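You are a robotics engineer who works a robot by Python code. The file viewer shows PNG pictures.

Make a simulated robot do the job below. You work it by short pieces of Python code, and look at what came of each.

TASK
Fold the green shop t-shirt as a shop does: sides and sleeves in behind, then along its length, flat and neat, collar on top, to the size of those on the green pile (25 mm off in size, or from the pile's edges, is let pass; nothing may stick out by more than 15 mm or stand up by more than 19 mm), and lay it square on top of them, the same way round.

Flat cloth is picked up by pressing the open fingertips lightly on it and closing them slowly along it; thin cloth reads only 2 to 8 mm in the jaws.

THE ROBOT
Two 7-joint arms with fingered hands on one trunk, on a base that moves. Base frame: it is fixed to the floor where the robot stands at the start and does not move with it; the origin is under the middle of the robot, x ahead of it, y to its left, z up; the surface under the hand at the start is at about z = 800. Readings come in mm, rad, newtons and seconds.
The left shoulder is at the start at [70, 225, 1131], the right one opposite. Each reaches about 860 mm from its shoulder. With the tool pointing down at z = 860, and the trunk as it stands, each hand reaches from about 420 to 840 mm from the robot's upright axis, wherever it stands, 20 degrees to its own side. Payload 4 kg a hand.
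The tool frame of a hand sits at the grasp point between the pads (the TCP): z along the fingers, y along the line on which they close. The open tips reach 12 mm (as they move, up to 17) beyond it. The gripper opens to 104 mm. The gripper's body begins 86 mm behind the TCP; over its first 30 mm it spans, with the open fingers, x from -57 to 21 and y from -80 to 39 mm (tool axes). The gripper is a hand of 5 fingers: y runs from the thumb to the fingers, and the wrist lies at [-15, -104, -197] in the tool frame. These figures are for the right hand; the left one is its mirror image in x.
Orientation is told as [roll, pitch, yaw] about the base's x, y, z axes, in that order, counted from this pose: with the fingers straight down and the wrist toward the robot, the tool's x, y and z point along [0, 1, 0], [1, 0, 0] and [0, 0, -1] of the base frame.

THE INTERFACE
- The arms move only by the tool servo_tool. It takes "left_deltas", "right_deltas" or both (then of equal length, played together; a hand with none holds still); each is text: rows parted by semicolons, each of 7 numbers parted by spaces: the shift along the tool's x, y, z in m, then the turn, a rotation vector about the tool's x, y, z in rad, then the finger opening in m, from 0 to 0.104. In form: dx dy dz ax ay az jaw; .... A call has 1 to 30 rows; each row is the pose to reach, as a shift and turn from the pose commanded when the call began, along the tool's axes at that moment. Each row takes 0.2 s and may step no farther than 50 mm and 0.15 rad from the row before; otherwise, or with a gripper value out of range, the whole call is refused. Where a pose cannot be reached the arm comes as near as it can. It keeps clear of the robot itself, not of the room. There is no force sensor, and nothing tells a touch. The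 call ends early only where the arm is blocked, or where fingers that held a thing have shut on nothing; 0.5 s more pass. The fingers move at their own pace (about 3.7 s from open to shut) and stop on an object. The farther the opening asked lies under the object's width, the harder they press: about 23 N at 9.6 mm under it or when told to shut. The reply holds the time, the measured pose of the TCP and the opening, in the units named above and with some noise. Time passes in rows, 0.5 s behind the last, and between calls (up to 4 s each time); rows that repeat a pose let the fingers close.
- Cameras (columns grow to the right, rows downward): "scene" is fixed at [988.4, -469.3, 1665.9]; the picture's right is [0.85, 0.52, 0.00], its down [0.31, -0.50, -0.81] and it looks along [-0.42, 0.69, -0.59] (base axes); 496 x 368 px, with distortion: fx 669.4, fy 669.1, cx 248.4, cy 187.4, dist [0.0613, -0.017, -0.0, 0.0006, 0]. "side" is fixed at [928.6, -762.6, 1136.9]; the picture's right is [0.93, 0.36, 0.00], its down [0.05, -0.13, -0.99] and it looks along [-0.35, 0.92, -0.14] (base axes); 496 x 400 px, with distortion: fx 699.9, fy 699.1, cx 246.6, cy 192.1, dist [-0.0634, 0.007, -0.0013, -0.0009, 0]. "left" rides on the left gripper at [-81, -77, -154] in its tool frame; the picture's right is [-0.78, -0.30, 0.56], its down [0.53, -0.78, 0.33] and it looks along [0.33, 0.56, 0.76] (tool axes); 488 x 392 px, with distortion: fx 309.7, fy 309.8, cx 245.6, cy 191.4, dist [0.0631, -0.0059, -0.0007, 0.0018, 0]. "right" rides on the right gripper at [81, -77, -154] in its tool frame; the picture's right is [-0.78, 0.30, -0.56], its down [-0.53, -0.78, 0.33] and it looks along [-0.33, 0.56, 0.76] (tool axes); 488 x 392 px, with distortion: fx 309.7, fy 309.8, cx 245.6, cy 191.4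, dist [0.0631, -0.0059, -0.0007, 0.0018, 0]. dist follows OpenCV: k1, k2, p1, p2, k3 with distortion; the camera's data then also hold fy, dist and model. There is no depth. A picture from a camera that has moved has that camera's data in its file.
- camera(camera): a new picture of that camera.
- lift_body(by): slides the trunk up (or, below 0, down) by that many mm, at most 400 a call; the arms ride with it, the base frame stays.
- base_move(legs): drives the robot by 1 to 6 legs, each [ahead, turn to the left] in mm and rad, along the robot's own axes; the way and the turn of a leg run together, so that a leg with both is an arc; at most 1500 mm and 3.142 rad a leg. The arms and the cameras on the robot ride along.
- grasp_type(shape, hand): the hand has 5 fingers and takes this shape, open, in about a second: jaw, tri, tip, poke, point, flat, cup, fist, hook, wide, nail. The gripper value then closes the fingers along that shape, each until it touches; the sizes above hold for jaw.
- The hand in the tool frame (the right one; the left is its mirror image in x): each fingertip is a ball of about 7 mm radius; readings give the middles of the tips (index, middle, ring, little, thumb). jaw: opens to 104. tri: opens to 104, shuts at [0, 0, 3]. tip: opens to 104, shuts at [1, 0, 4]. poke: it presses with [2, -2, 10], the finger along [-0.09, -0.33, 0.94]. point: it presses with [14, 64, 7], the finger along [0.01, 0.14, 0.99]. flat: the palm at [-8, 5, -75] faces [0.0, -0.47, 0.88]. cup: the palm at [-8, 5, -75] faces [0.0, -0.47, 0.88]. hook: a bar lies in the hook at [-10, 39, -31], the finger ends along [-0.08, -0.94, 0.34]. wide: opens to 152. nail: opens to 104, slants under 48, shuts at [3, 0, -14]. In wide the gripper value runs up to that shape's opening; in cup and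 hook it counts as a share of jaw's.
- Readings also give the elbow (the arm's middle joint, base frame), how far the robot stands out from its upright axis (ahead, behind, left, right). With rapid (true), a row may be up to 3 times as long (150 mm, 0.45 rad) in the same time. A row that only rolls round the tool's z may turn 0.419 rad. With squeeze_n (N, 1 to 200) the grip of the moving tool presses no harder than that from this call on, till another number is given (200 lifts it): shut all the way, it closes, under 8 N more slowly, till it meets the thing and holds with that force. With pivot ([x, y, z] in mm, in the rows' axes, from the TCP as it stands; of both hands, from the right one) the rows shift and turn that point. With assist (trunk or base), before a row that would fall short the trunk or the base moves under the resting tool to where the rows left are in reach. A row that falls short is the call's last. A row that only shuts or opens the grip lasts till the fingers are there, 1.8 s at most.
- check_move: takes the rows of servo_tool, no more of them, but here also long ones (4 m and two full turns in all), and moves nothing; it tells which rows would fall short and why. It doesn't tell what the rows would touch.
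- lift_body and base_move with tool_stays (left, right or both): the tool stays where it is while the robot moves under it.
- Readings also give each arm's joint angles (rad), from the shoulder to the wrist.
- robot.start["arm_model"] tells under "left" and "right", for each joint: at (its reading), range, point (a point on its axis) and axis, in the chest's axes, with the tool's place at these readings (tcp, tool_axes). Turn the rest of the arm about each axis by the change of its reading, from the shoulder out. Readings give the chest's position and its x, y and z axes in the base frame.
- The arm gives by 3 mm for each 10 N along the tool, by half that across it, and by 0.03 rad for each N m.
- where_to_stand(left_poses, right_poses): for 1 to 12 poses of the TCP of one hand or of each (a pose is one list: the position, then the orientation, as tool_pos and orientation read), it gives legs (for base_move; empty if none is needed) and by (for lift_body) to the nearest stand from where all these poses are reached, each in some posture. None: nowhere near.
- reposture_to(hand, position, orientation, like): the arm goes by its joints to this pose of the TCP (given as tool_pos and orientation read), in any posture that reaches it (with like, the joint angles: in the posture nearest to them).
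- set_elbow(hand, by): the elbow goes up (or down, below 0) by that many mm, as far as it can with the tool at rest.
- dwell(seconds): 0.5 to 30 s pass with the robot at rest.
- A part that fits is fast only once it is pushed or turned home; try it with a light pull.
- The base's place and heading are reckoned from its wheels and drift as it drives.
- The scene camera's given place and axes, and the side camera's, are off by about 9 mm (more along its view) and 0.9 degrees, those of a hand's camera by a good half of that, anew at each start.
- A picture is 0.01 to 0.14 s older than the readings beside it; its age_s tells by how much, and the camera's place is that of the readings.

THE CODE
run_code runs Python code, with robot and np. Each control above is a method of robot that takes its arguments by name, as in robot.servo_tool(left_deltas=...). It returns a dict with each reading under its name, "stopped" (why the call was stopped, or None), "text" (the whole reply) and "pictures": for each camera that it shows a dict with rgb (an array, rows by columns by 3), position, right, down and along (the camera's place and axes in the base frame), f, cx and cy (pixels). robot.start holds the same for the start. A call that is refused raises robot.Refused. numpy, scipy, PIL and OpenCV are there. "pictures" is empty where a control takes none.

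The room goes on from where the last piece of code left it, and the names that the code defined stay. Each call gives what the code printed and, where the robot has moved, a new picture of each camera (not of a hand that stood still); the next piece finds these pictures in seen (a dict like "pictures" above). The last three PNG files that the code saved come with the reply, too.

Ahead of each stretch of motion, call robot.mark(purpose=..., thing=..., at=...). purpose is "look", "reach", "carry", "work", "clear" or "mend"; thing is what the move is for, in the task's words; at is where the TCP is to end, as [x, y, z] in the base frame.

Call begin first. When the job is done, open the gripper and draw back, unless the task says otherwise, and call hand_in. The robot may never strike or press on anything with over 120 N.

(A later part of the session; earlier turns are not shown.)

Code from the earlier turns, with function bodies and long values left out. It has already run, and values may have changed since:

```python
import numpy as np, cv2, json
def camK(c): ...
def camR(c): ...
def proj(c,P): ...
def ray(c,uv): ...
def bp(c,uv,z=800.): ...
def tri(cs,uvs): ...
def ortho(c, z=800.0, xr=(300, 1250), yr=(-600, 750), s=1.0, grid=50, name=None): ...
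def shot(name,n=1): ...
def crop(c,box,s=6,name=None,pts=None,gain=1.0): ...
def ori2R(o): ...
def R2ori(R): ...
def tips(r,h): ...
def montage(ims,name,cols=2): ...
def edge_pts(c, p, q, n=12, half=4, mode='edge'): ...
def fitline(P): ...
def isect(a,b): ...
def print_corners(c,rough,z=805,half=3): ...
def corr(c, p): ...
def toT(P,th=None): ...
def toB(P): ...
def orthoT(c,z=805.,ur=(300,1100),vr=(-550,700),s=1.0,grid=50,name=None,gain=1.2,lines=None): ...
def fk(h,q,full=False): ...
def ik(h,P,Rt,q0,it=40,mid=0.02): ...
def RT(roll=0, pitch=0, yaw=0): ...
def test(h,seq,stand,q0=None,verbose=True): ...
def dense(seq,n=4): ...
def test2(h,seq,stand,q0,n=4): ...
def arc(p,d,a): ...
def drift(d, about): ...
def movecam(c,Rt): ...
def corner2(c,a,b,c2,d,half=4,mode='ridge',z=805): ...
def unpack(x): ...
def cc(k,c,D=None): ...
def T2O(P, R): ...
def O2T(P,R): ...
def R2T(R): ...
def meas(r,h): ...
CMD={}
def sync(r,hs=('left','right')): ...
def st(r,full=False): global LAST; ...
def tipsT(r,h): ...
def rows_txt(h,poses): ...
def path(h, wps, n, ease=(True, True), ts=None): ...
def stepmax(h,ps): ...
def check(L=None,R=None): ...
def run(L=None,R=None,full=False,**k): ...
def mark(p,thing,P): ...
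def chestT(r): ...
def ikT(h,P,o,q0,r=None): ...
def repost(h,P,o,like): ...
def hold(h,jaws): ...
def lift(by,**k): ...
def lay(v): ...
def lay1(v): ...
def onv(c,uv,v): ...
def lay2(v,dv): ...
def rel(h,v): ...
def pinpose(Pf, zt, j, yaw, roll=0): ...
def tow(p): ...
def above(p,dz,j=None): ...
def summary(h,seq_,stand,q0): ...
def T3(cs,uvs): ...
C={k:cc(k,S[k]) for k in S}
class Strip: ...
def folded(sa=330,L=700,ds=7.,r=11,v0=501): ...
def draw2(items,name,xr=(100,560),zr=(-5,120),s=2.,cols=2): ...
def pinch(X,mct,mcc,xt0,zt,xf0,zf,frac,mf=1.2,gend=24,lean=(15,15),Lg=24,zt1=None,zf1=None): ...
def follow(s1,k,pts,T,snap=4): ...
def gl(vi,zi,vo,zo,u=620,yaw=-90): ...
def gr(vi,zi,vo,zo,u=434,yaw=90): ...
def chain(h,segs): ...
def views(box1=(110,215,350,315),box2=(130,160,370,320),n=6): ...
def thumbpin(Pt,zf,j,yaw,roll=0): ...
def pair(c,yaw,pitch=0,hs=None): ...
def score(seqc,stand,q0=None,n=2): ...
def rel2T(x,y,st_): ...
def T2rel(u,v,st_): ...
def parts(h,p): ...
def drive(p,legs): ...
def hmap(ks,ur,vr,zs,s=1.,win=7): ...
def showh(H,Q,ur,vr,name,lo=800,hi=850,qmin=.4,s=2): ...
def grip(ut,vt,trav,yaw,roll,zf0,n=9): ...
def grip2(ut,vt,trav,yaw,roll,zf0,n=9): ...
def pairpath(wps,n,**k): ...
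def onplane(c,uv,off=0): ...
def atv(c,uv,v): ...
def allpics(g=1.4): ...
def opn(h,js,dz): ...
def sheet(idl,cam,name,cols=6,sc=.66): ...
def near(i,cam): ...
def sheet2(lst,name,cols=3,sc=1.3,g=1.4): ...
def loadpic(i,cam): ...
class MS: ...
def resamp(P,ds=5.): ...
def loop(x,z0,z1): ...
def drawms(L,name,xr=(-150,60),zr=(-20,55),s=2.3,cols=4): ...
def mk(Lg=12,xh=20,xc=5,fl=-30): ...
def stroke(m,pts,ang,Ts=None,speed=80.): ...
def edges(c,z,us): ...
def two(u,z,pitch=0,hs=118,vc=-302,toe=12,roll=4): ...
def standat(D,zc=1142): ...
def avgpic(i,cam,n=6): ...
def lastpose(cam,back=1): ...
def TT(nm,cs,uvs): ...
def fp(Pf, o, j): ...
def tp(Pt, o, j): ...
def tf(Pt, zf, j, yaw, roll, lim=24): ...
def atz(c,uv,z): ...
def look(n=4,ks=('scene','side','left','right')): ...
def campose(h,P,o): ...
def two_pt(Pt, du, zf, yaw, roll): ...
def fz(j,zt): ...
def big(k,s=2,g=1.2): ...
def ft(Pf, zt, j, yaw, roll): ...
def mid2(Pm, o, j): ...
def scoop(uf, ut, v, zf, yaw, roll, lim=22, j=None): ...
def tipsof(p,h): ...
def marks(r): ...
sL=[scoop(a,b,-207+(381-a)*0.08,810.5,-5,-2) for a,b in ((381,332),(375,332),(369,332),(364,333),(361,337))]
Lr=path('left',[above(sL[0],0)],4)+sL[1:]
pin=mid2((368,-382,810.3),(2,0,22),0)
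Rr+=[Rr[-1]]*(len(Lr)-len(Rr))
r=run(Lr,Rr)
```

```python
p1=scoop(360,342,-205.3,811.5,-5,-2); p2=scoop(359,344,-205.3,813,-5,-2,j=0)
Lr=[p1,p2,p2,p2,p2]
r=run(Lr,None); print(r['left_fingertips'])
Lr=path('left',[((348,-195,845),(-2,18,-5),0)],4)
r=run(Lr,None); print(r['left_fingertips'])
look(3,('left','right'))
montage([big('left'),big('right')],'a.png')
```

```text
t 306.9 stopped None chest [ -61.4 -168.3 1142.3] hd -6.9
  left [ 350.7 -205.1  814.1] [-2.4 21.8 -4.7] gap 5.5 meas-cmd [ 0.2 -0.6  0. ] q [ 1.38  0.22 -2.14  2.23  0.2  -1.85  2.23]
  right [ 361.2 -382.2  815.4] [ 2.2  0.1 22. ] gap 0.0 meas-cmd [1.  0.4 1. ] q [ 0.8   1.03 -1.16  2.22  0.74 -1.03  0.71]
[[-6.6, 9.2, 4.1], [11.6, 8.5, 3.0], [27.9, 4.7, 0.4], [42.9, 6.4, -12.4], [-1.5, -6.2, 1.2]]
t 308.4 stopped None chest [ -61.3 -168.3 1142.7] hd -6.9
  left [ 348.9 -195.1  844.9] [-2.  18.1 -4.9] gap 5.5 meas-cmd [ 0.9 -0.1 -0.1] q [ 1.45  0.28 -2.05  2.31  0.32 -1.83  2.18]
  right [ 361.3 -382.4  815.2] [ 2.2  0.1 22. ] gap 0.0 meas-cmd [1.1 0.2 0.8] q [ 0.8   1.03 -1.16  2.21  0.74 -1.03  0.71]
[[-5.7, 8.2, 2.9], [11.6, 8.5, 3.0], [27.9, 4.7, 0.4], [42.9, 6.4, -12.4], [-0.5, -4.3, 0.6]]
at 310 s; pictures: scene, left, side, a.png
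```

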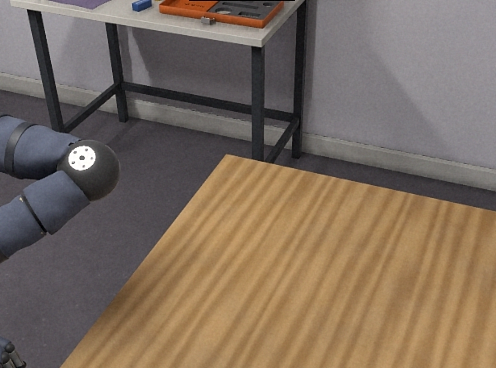

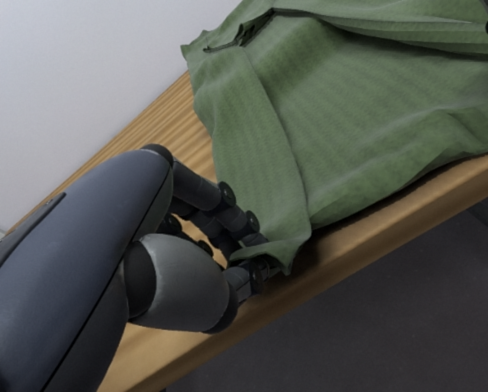

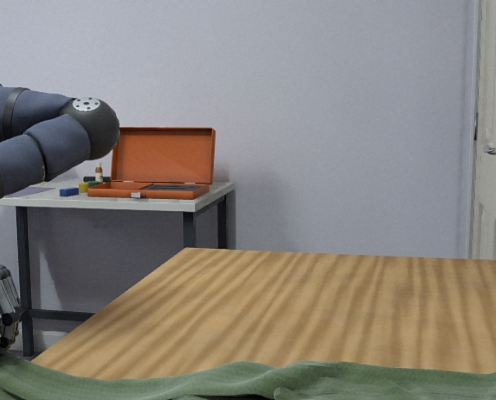

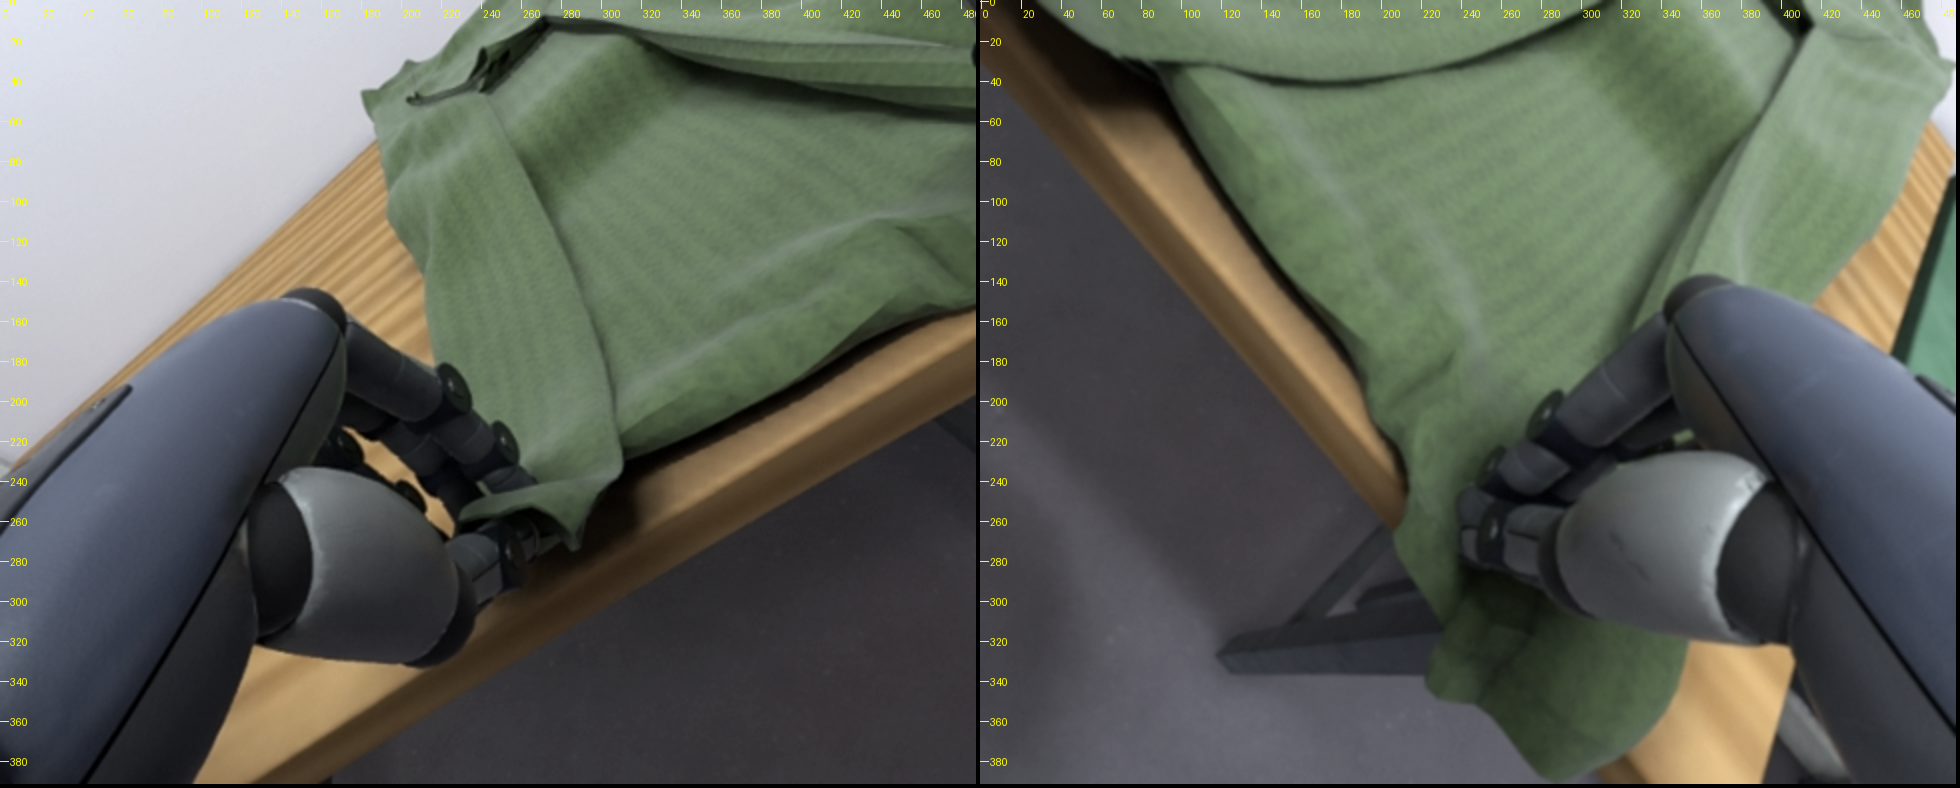

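```python
mark('mend','tucked hem of the shirt',(362,-110,865))
Lr=path('left',[((350,-165,872),(-2,17,-3),0),((360,-115,868),(-6,17,4),0)],8)
r=run(Lr,None); print(r['left_fingertips'])
look(3)
montage([big('left'),big('right')],'a.png')
montage([big('scene'),big('side')],'b.png')
```

```text
t 312.3 stopped None chest [ -61.4 -168.3 1143.1] hd -6.9
  left [ 360.4 -115.7  867.9] [-6.  16.9  4.1] gap 5.2 meas-cmd [ 0.4 -0.7 -0.1] q [ 1.51  0.56 -2.07  2.48  0.3  -1.8   2.23]
  right [ 361.  -382.1  815.2] [ 2.3  0.1 22. ] gap 0.0 meas-cmd [0.9 0.6 0.8] q [ 0.8   1.03 -1.16  2.21  0.74 -1.03  0.71]
[[-5.7, 8.2, 2.9], [10.8, 8.2, 2.8], [28.2, 3.7, 1.4], [42.9, 6.4, -12.4], [-0.5, -4.3, 0.6]]
at 315 s; pictures: scene, left, side, a.png, b.png
```

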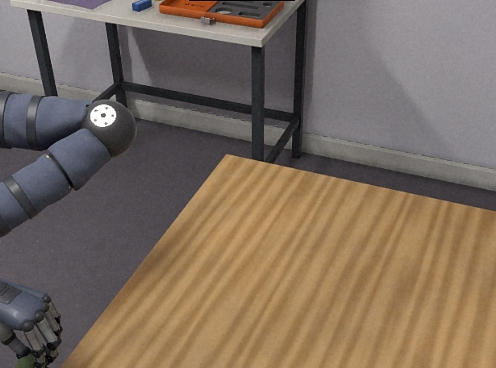

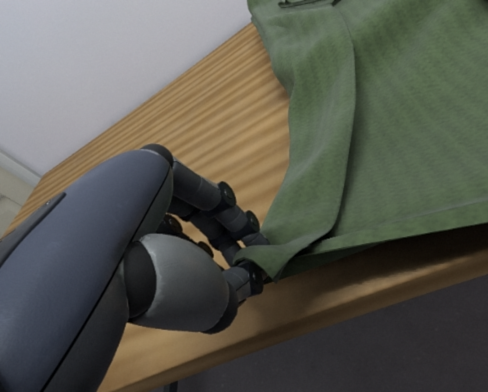

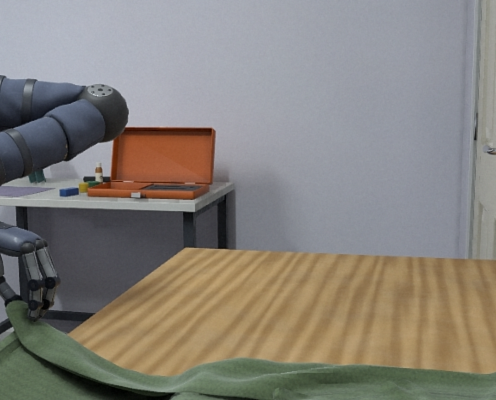

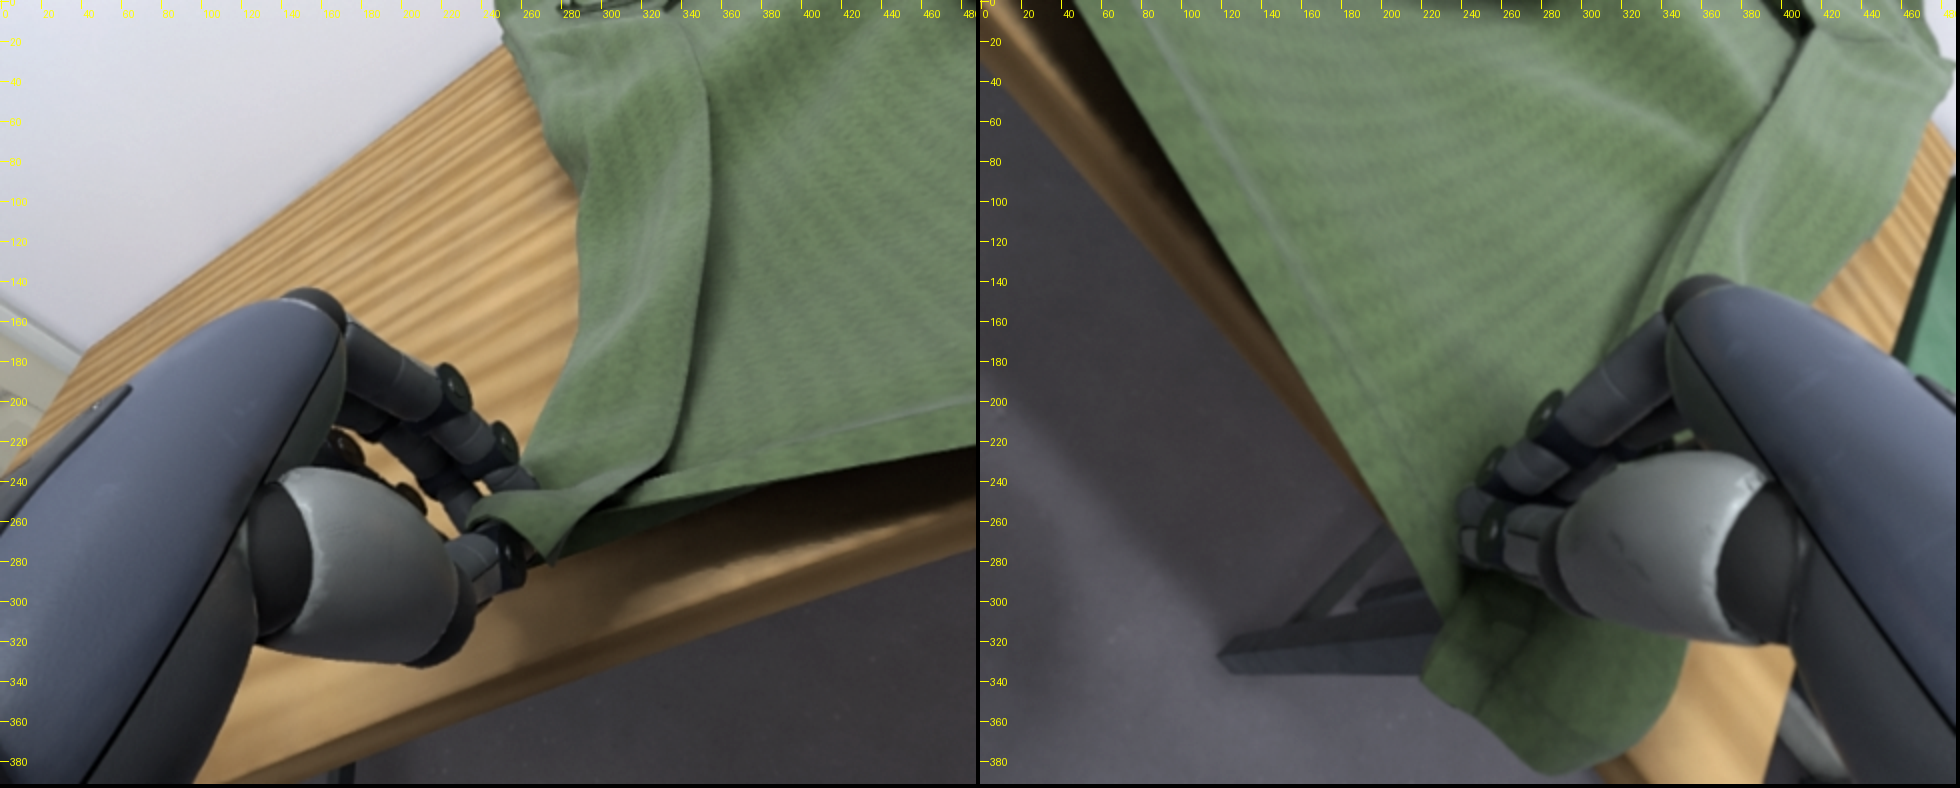

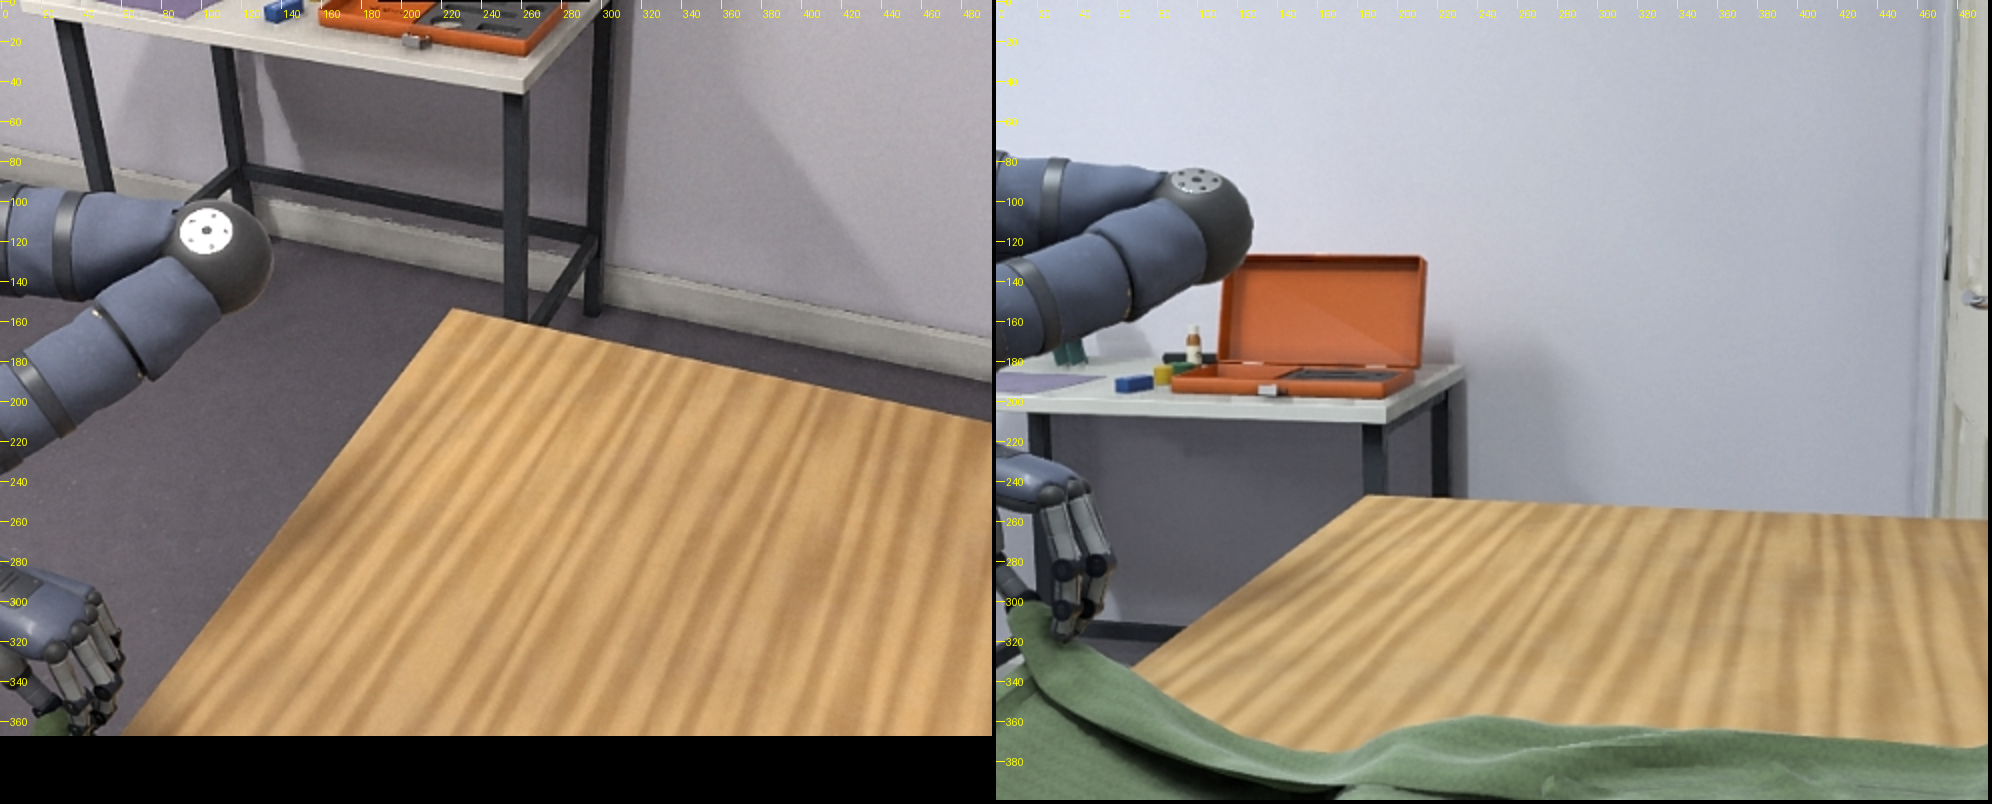

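```python
Lr=path('left',[((346,-122,842),(-5,15,3),0),((339,-140,824),(-3,12,0),0)],5,ease=(True,False))
r=run(Lr,None)
Lr=path('left',[((336,-165,834),(-2,12,-2),0),((335,-210,845),(0,12,-5),0),((334,-252,828),(0,12,-6),0)],11,ease=(False,True))
Rr=path('right',[(CMD['right'][0]+[0,-3,22],(2,0,22),3),((350,-460,890),(5,0,22),30)],7); Rr+=[Rr[-1]]*4
mark('work','left hem flap of the shirt',(334,-252,828))
r=run(Lr,Rr); print(r['left_fingertips'])
look(3)
montage([big('left'),big('right')],'a.png')
montage([orthoT(C['left'],807,(280,740),(-480,-140),2.5,20,None,1.6,lines=marks(r)),orthoT(C['right'],807,(280,740),(-480,-140),2.5,20,None,1.6,lines=marks(r))],'c.png')
```

```text
t 318.7 stopped None chest [ -61.2 -168.4 1141.8] hd -6.9
  left [ 339.9 -140.8  823.2] [-2.9 11.7  0.1] gap 5.5 meas-cmd [ 0.9 -0.8 -0.8] q [ 1.43  0.46 -2.08  2.39  0.33 -1.77  2.21]
  right [ 361.1 -382.2  815.1] [ 2.2  0.1 22. ] gap 0.0 meas-cmd [0.9 0.4 0.7] q [ 0.8   1.03 -1.16  2.22  0.74 -1.03  0.71]
t 321.4 stopped None chest [ -60.9 -168.6 1143. ] hd -6.9
  left [ 335.  -252.4  827.7] [-0.1 11.8 -5.8] gap 5.5 meas-cmd [ 1.  -0.4 -0.3] q [ 1.39  0.12 -1.95  2.14  0.48 -1.8   2.11]
  right [ 351.4 -460.1  889.7] [ 4.9  0.2 22. ] gap 30.3 meas-cmd [ 1.4 -0.1 -0.3] q [ 0.9   1.32 -1.04  2.23  1.19 -0.93  0.45]
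[[-5.7, 8.2, 2.9], [9.8, 7.3, 2.1], [28.2, 3.7, 1.4], [42.9, 6.4, -12.4], [-0.5, -4.3, 0.6]]
at 322 s; pictures: scene, right, left, side, a.png, c.png
```

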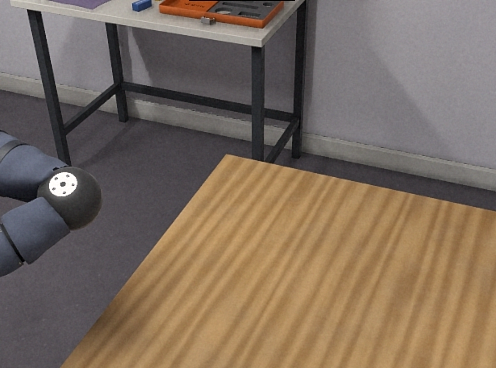

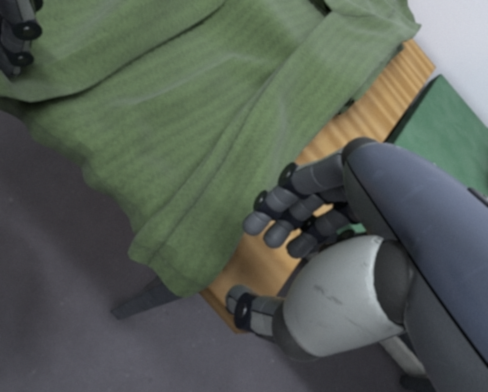

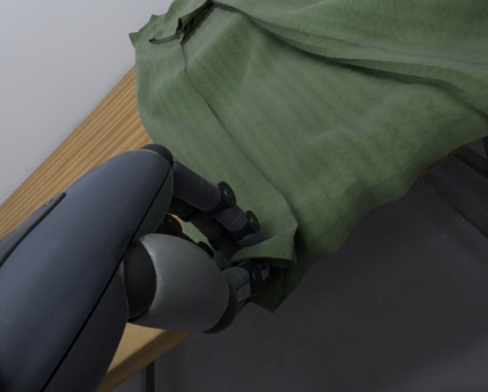

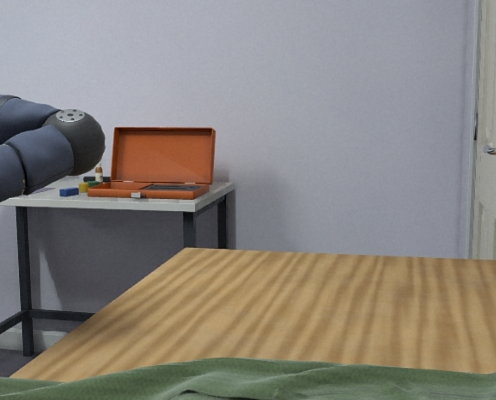

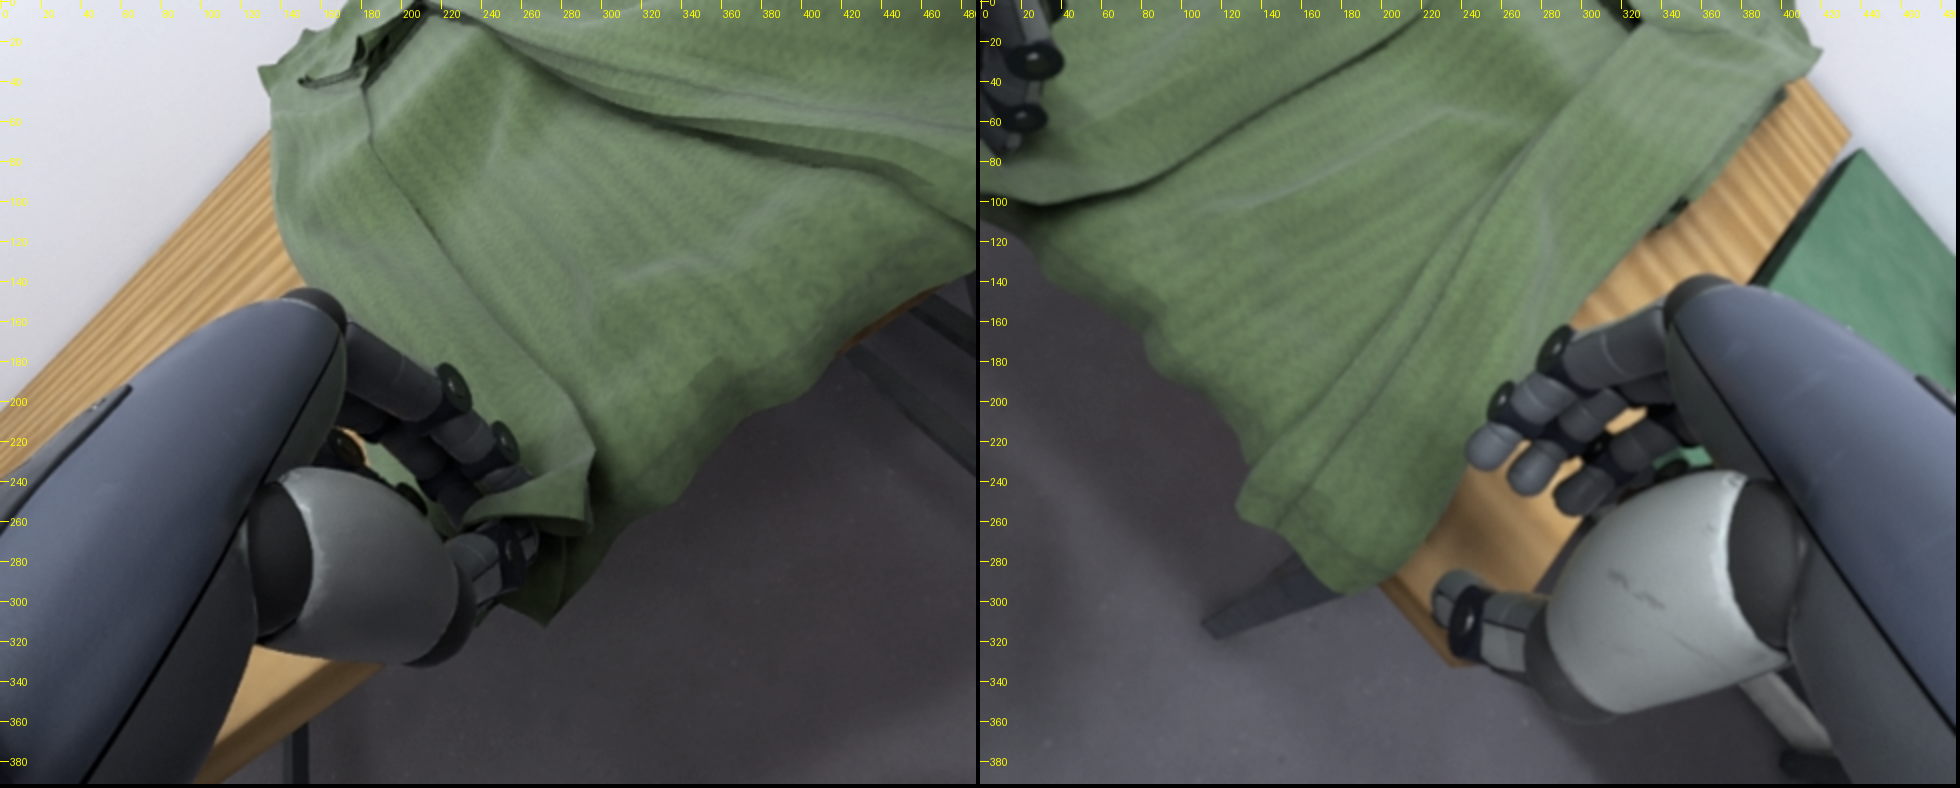

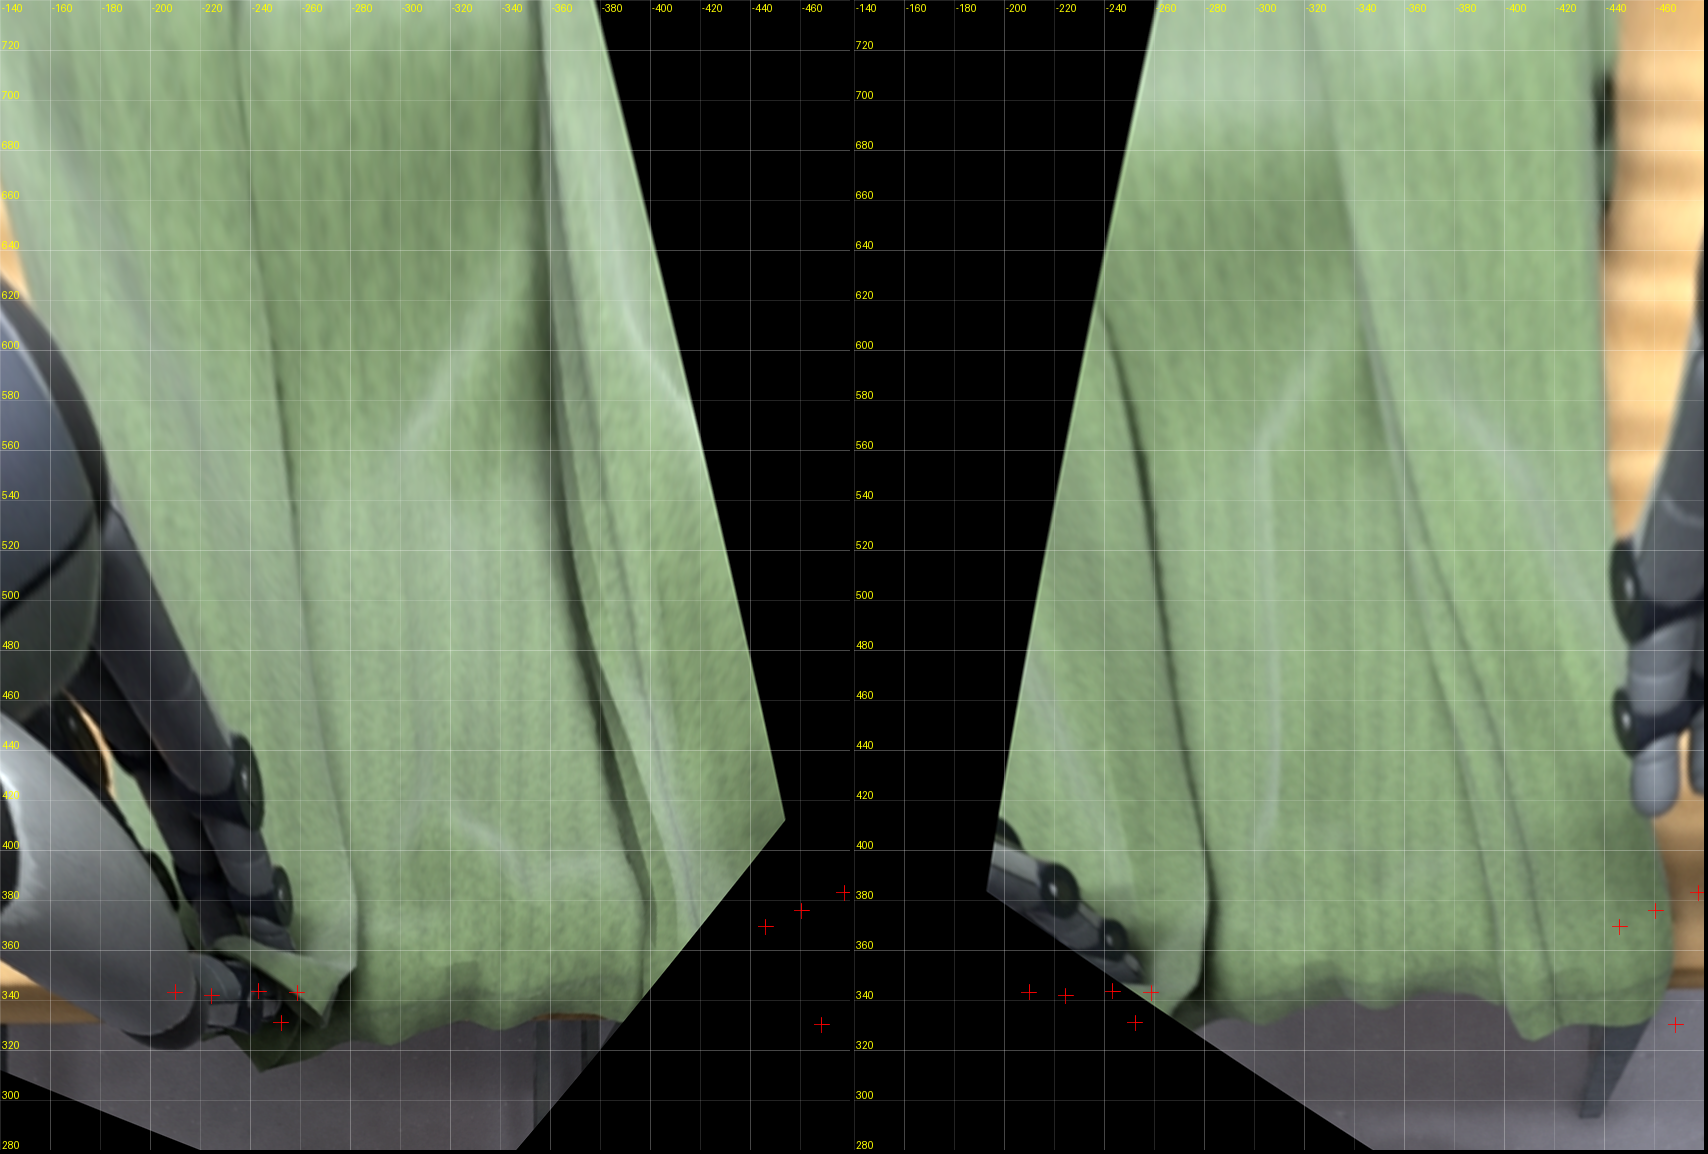

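```python
Pf=np.array([343.,-259.,816.])
seq=path('left',[above(fp(Pf,(0,12,-6),0),0)],3)
seq+=[fp(Pf+[0,0,dz],(0,p,-6),j) for j,dz,p in ((6,0,12),(12,1,12),(18,3,12),(24,6,12),(30,11,11))]
keep=CMD['left']; CMD['left']=list(seq[-1])
seq+=path('left',[((312,-252,850),(0,8,-7),40),((360,-205,940),(-4,-8,-12),50)],8)
CMD['left']=keep
mark('clear','left hem flap of the shirt',(360,-205,940))
r=run(seq,None)
look(3)
montage([big('left'),big('right')],'a.png')
montage([orthoT(C['left'],807,(280,740),(-480,-140),2.5,20,None,1.4,lines=marks(r)),orthoT(C['right'],807,(280,740),(-480,-140),2.5,20,None,1.4,lines=marks(r))],'c.png')
```

```text
t 325.4 stopped None chest [ -61.1 -168.5 1142.9] hd -6.9
  left [ 360.7 -205.5  940. ] [ -4.1  -7.9 -12.3] gap 48.5 meas-cmd [ 0.7 -0.5 -0. ] q [ 1.56  0.48 -1.55  2.19  1.07 -1.55  1.64]
  right [ 351.2 -460.2  889.6] [ 4.9  0.2 21.9] gap 30.3 meas-cmd [ 1.2 -0.2 -0.4] q [ 0.9   1.32 -1.04  2.23  1.19 -0.93  0.45]
at 325 s; pictures: scene, left, side, a.png, c.png
```

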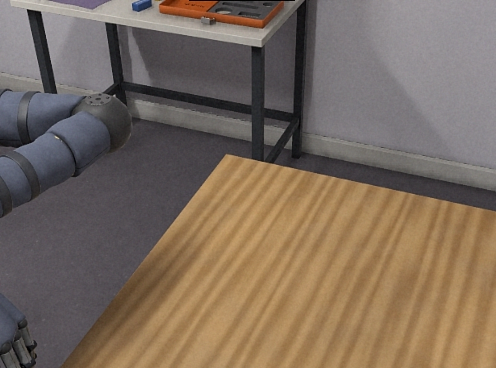

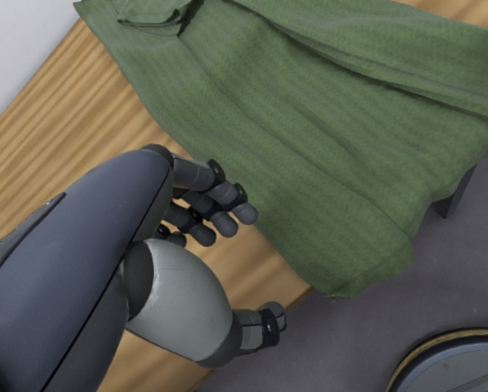

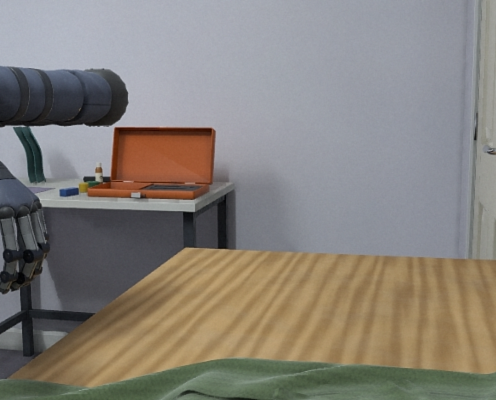

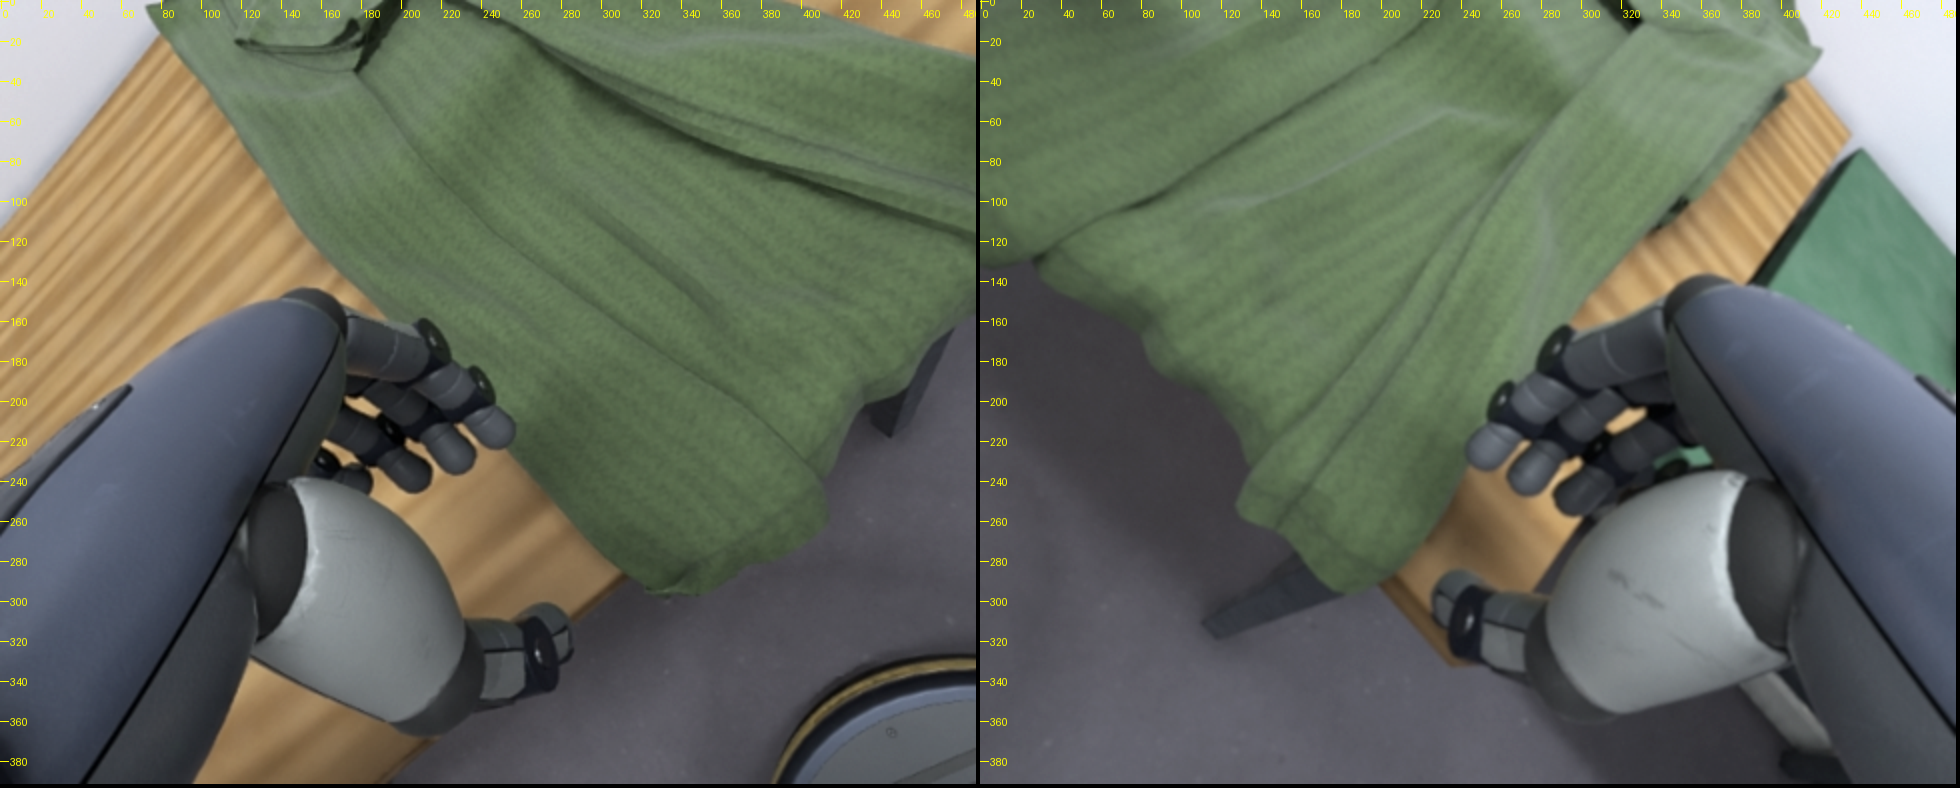

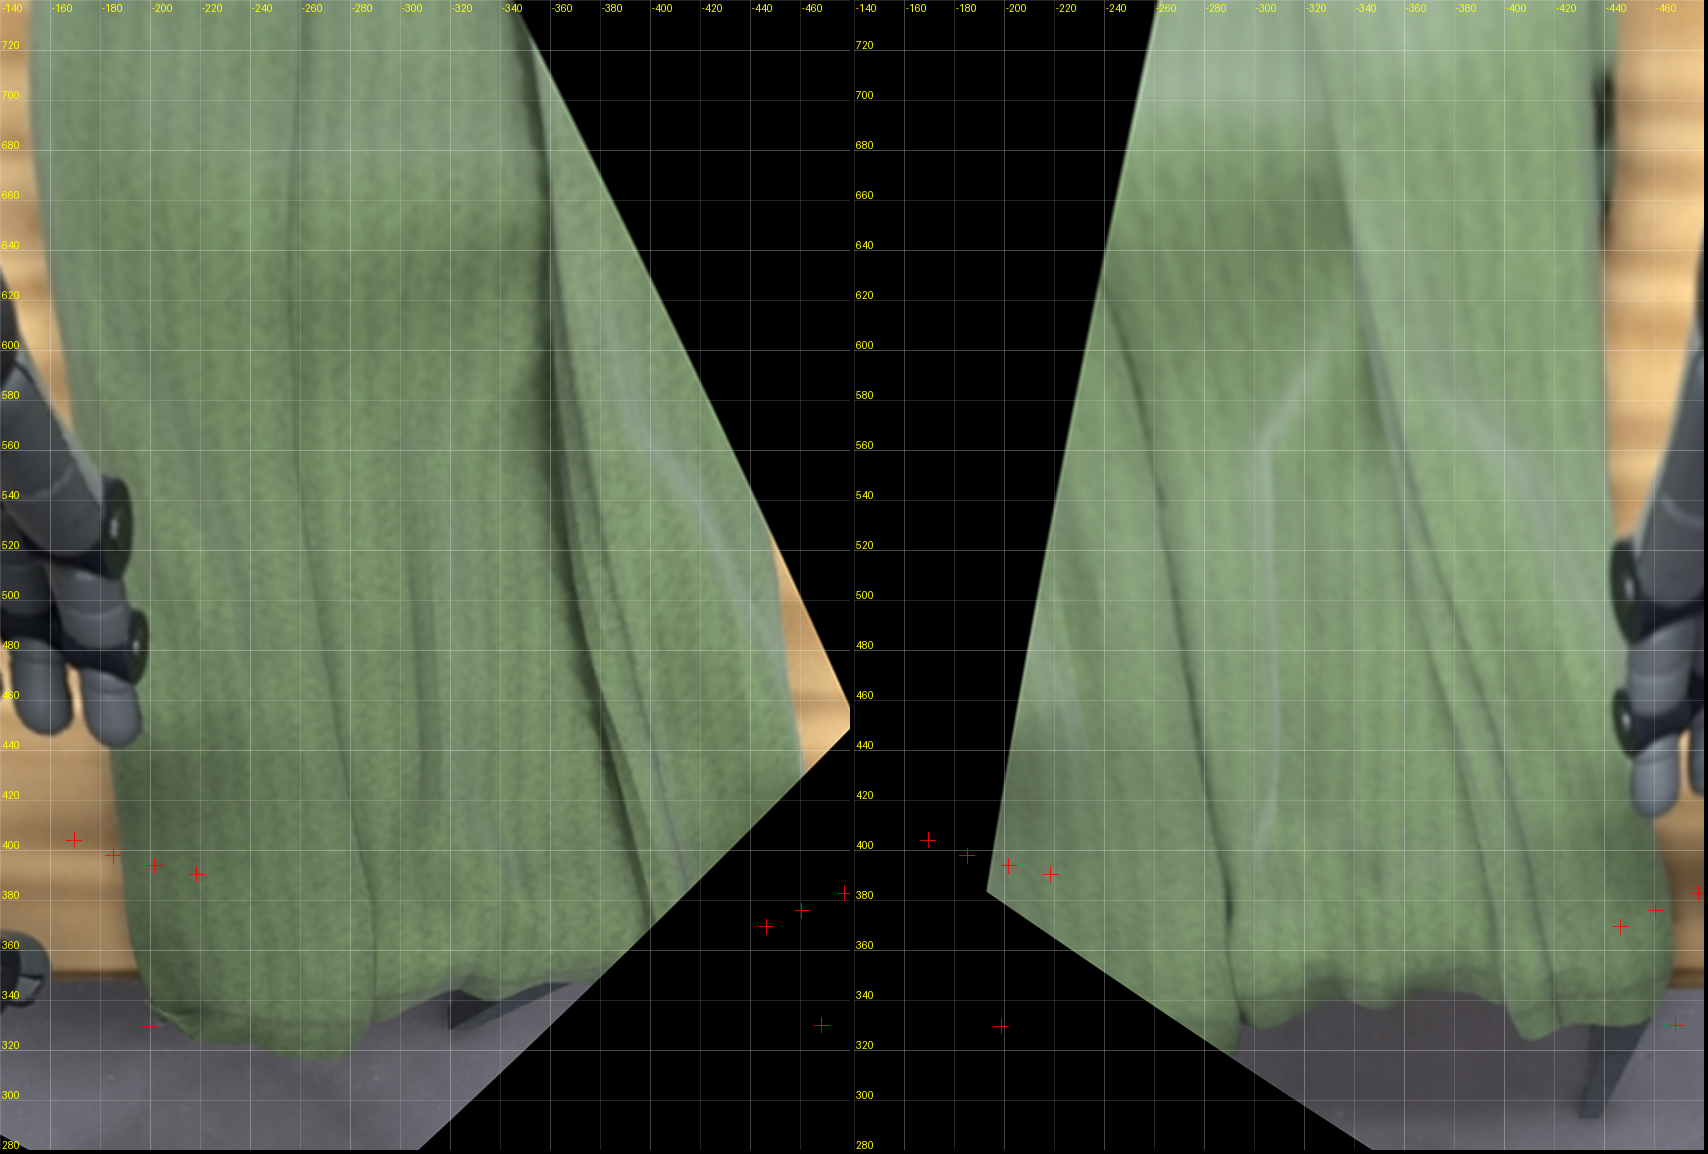

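```python
yawR=76
Fp=np.array([377.,-385.,810.3])
gR=ft(Fp,812.3,42,yawR,0); print(gR[0].round(1),R2T(gR[1]),tipsof(gR,'right'))
Rr=path('right',[((362,-435,875),(2,-1,55),40),above(gR,28)],10)
check(None,Rr+[gR,ft(Fp,812.3,0,yawR,0),ft(Fp+[-5,35,25],837,0,yawR+5,0)])
```

```text
[ 370.1 -412.6  814.8] [ 0.    -0.603 76.   ] [[ 371.2 -383.5  810.7]
 [ 387.7 -387.7  810.7]
 [ 403.2 -391.5  814.5]
 [ 418.2 -393.5  826.5]
 [ 363.2 -440.3  812.3]]
right 13 rows, max step 43.0 mm 0.148 rad
every row is in reach
right fingertips at the last pose, as now bent (base frame): [[424.0, -267.0, 835.0], [441.0, -266.0, 835.0], [458.0, -266.0, 839.0], [473.0, -263.0, 851.0], [430.0, -312.0, 837.0]]
at 325 s; pictures: scene, side
```

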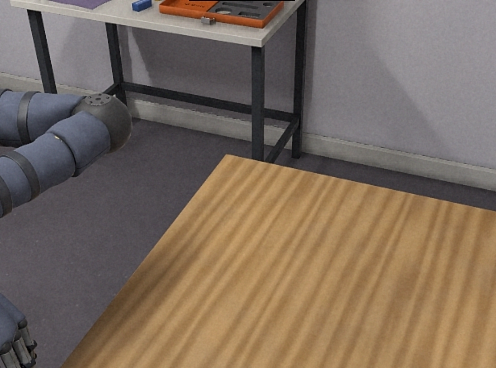

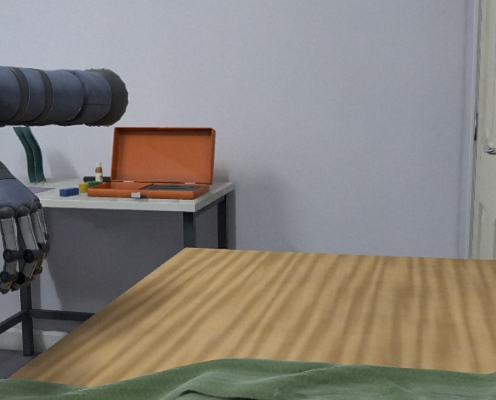

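```python
mark('reach','right hem flap of the shirt',gR[0])
Cp=dict(C)
r=run(None,Rr)
look(3,('left','right'))
print(r['right_elbow'])
montage([big('left'),big('right')],'a.png')
ur=(310,480);vr=(-490,-340)
H,Q=hmap([Cp['right'],C['right']],ur,vr,np.arange(785,845,1.),win=4)
I2=showh(H,Q,ur,vr,None,795,835,s=5)
montage([orthoT(C['right'],810,ur,vr,5,20,None,1.6,lines=marks(r)),I2],'c.png')
```

```text
t 327.6 stopped None chest [ -61.  -168.4 1142.6] hd -6.9
  left [ 360.9 -205.4  939.6] [ -4.1  -7.8 -12.2] gap 48.5 meas-cmd [ 0.9 -0.4 -0.4] q [ 1.56  0.48 -1.55  2.19  1.07 -1.56  1.64]
  right [ 371.  -412.8  842.1] [-0.2 -0.6 76.1] gap 41.8 meas-cmd [ 0.9 -0.2 -0.7] q [ 0.96  1.02 -1.11  1.88  1.68 -1.1  -0.77]
[221.0, -660.9, 1042.0]
at 328 s; pictures: scene, right, side, a.png, c.png
```

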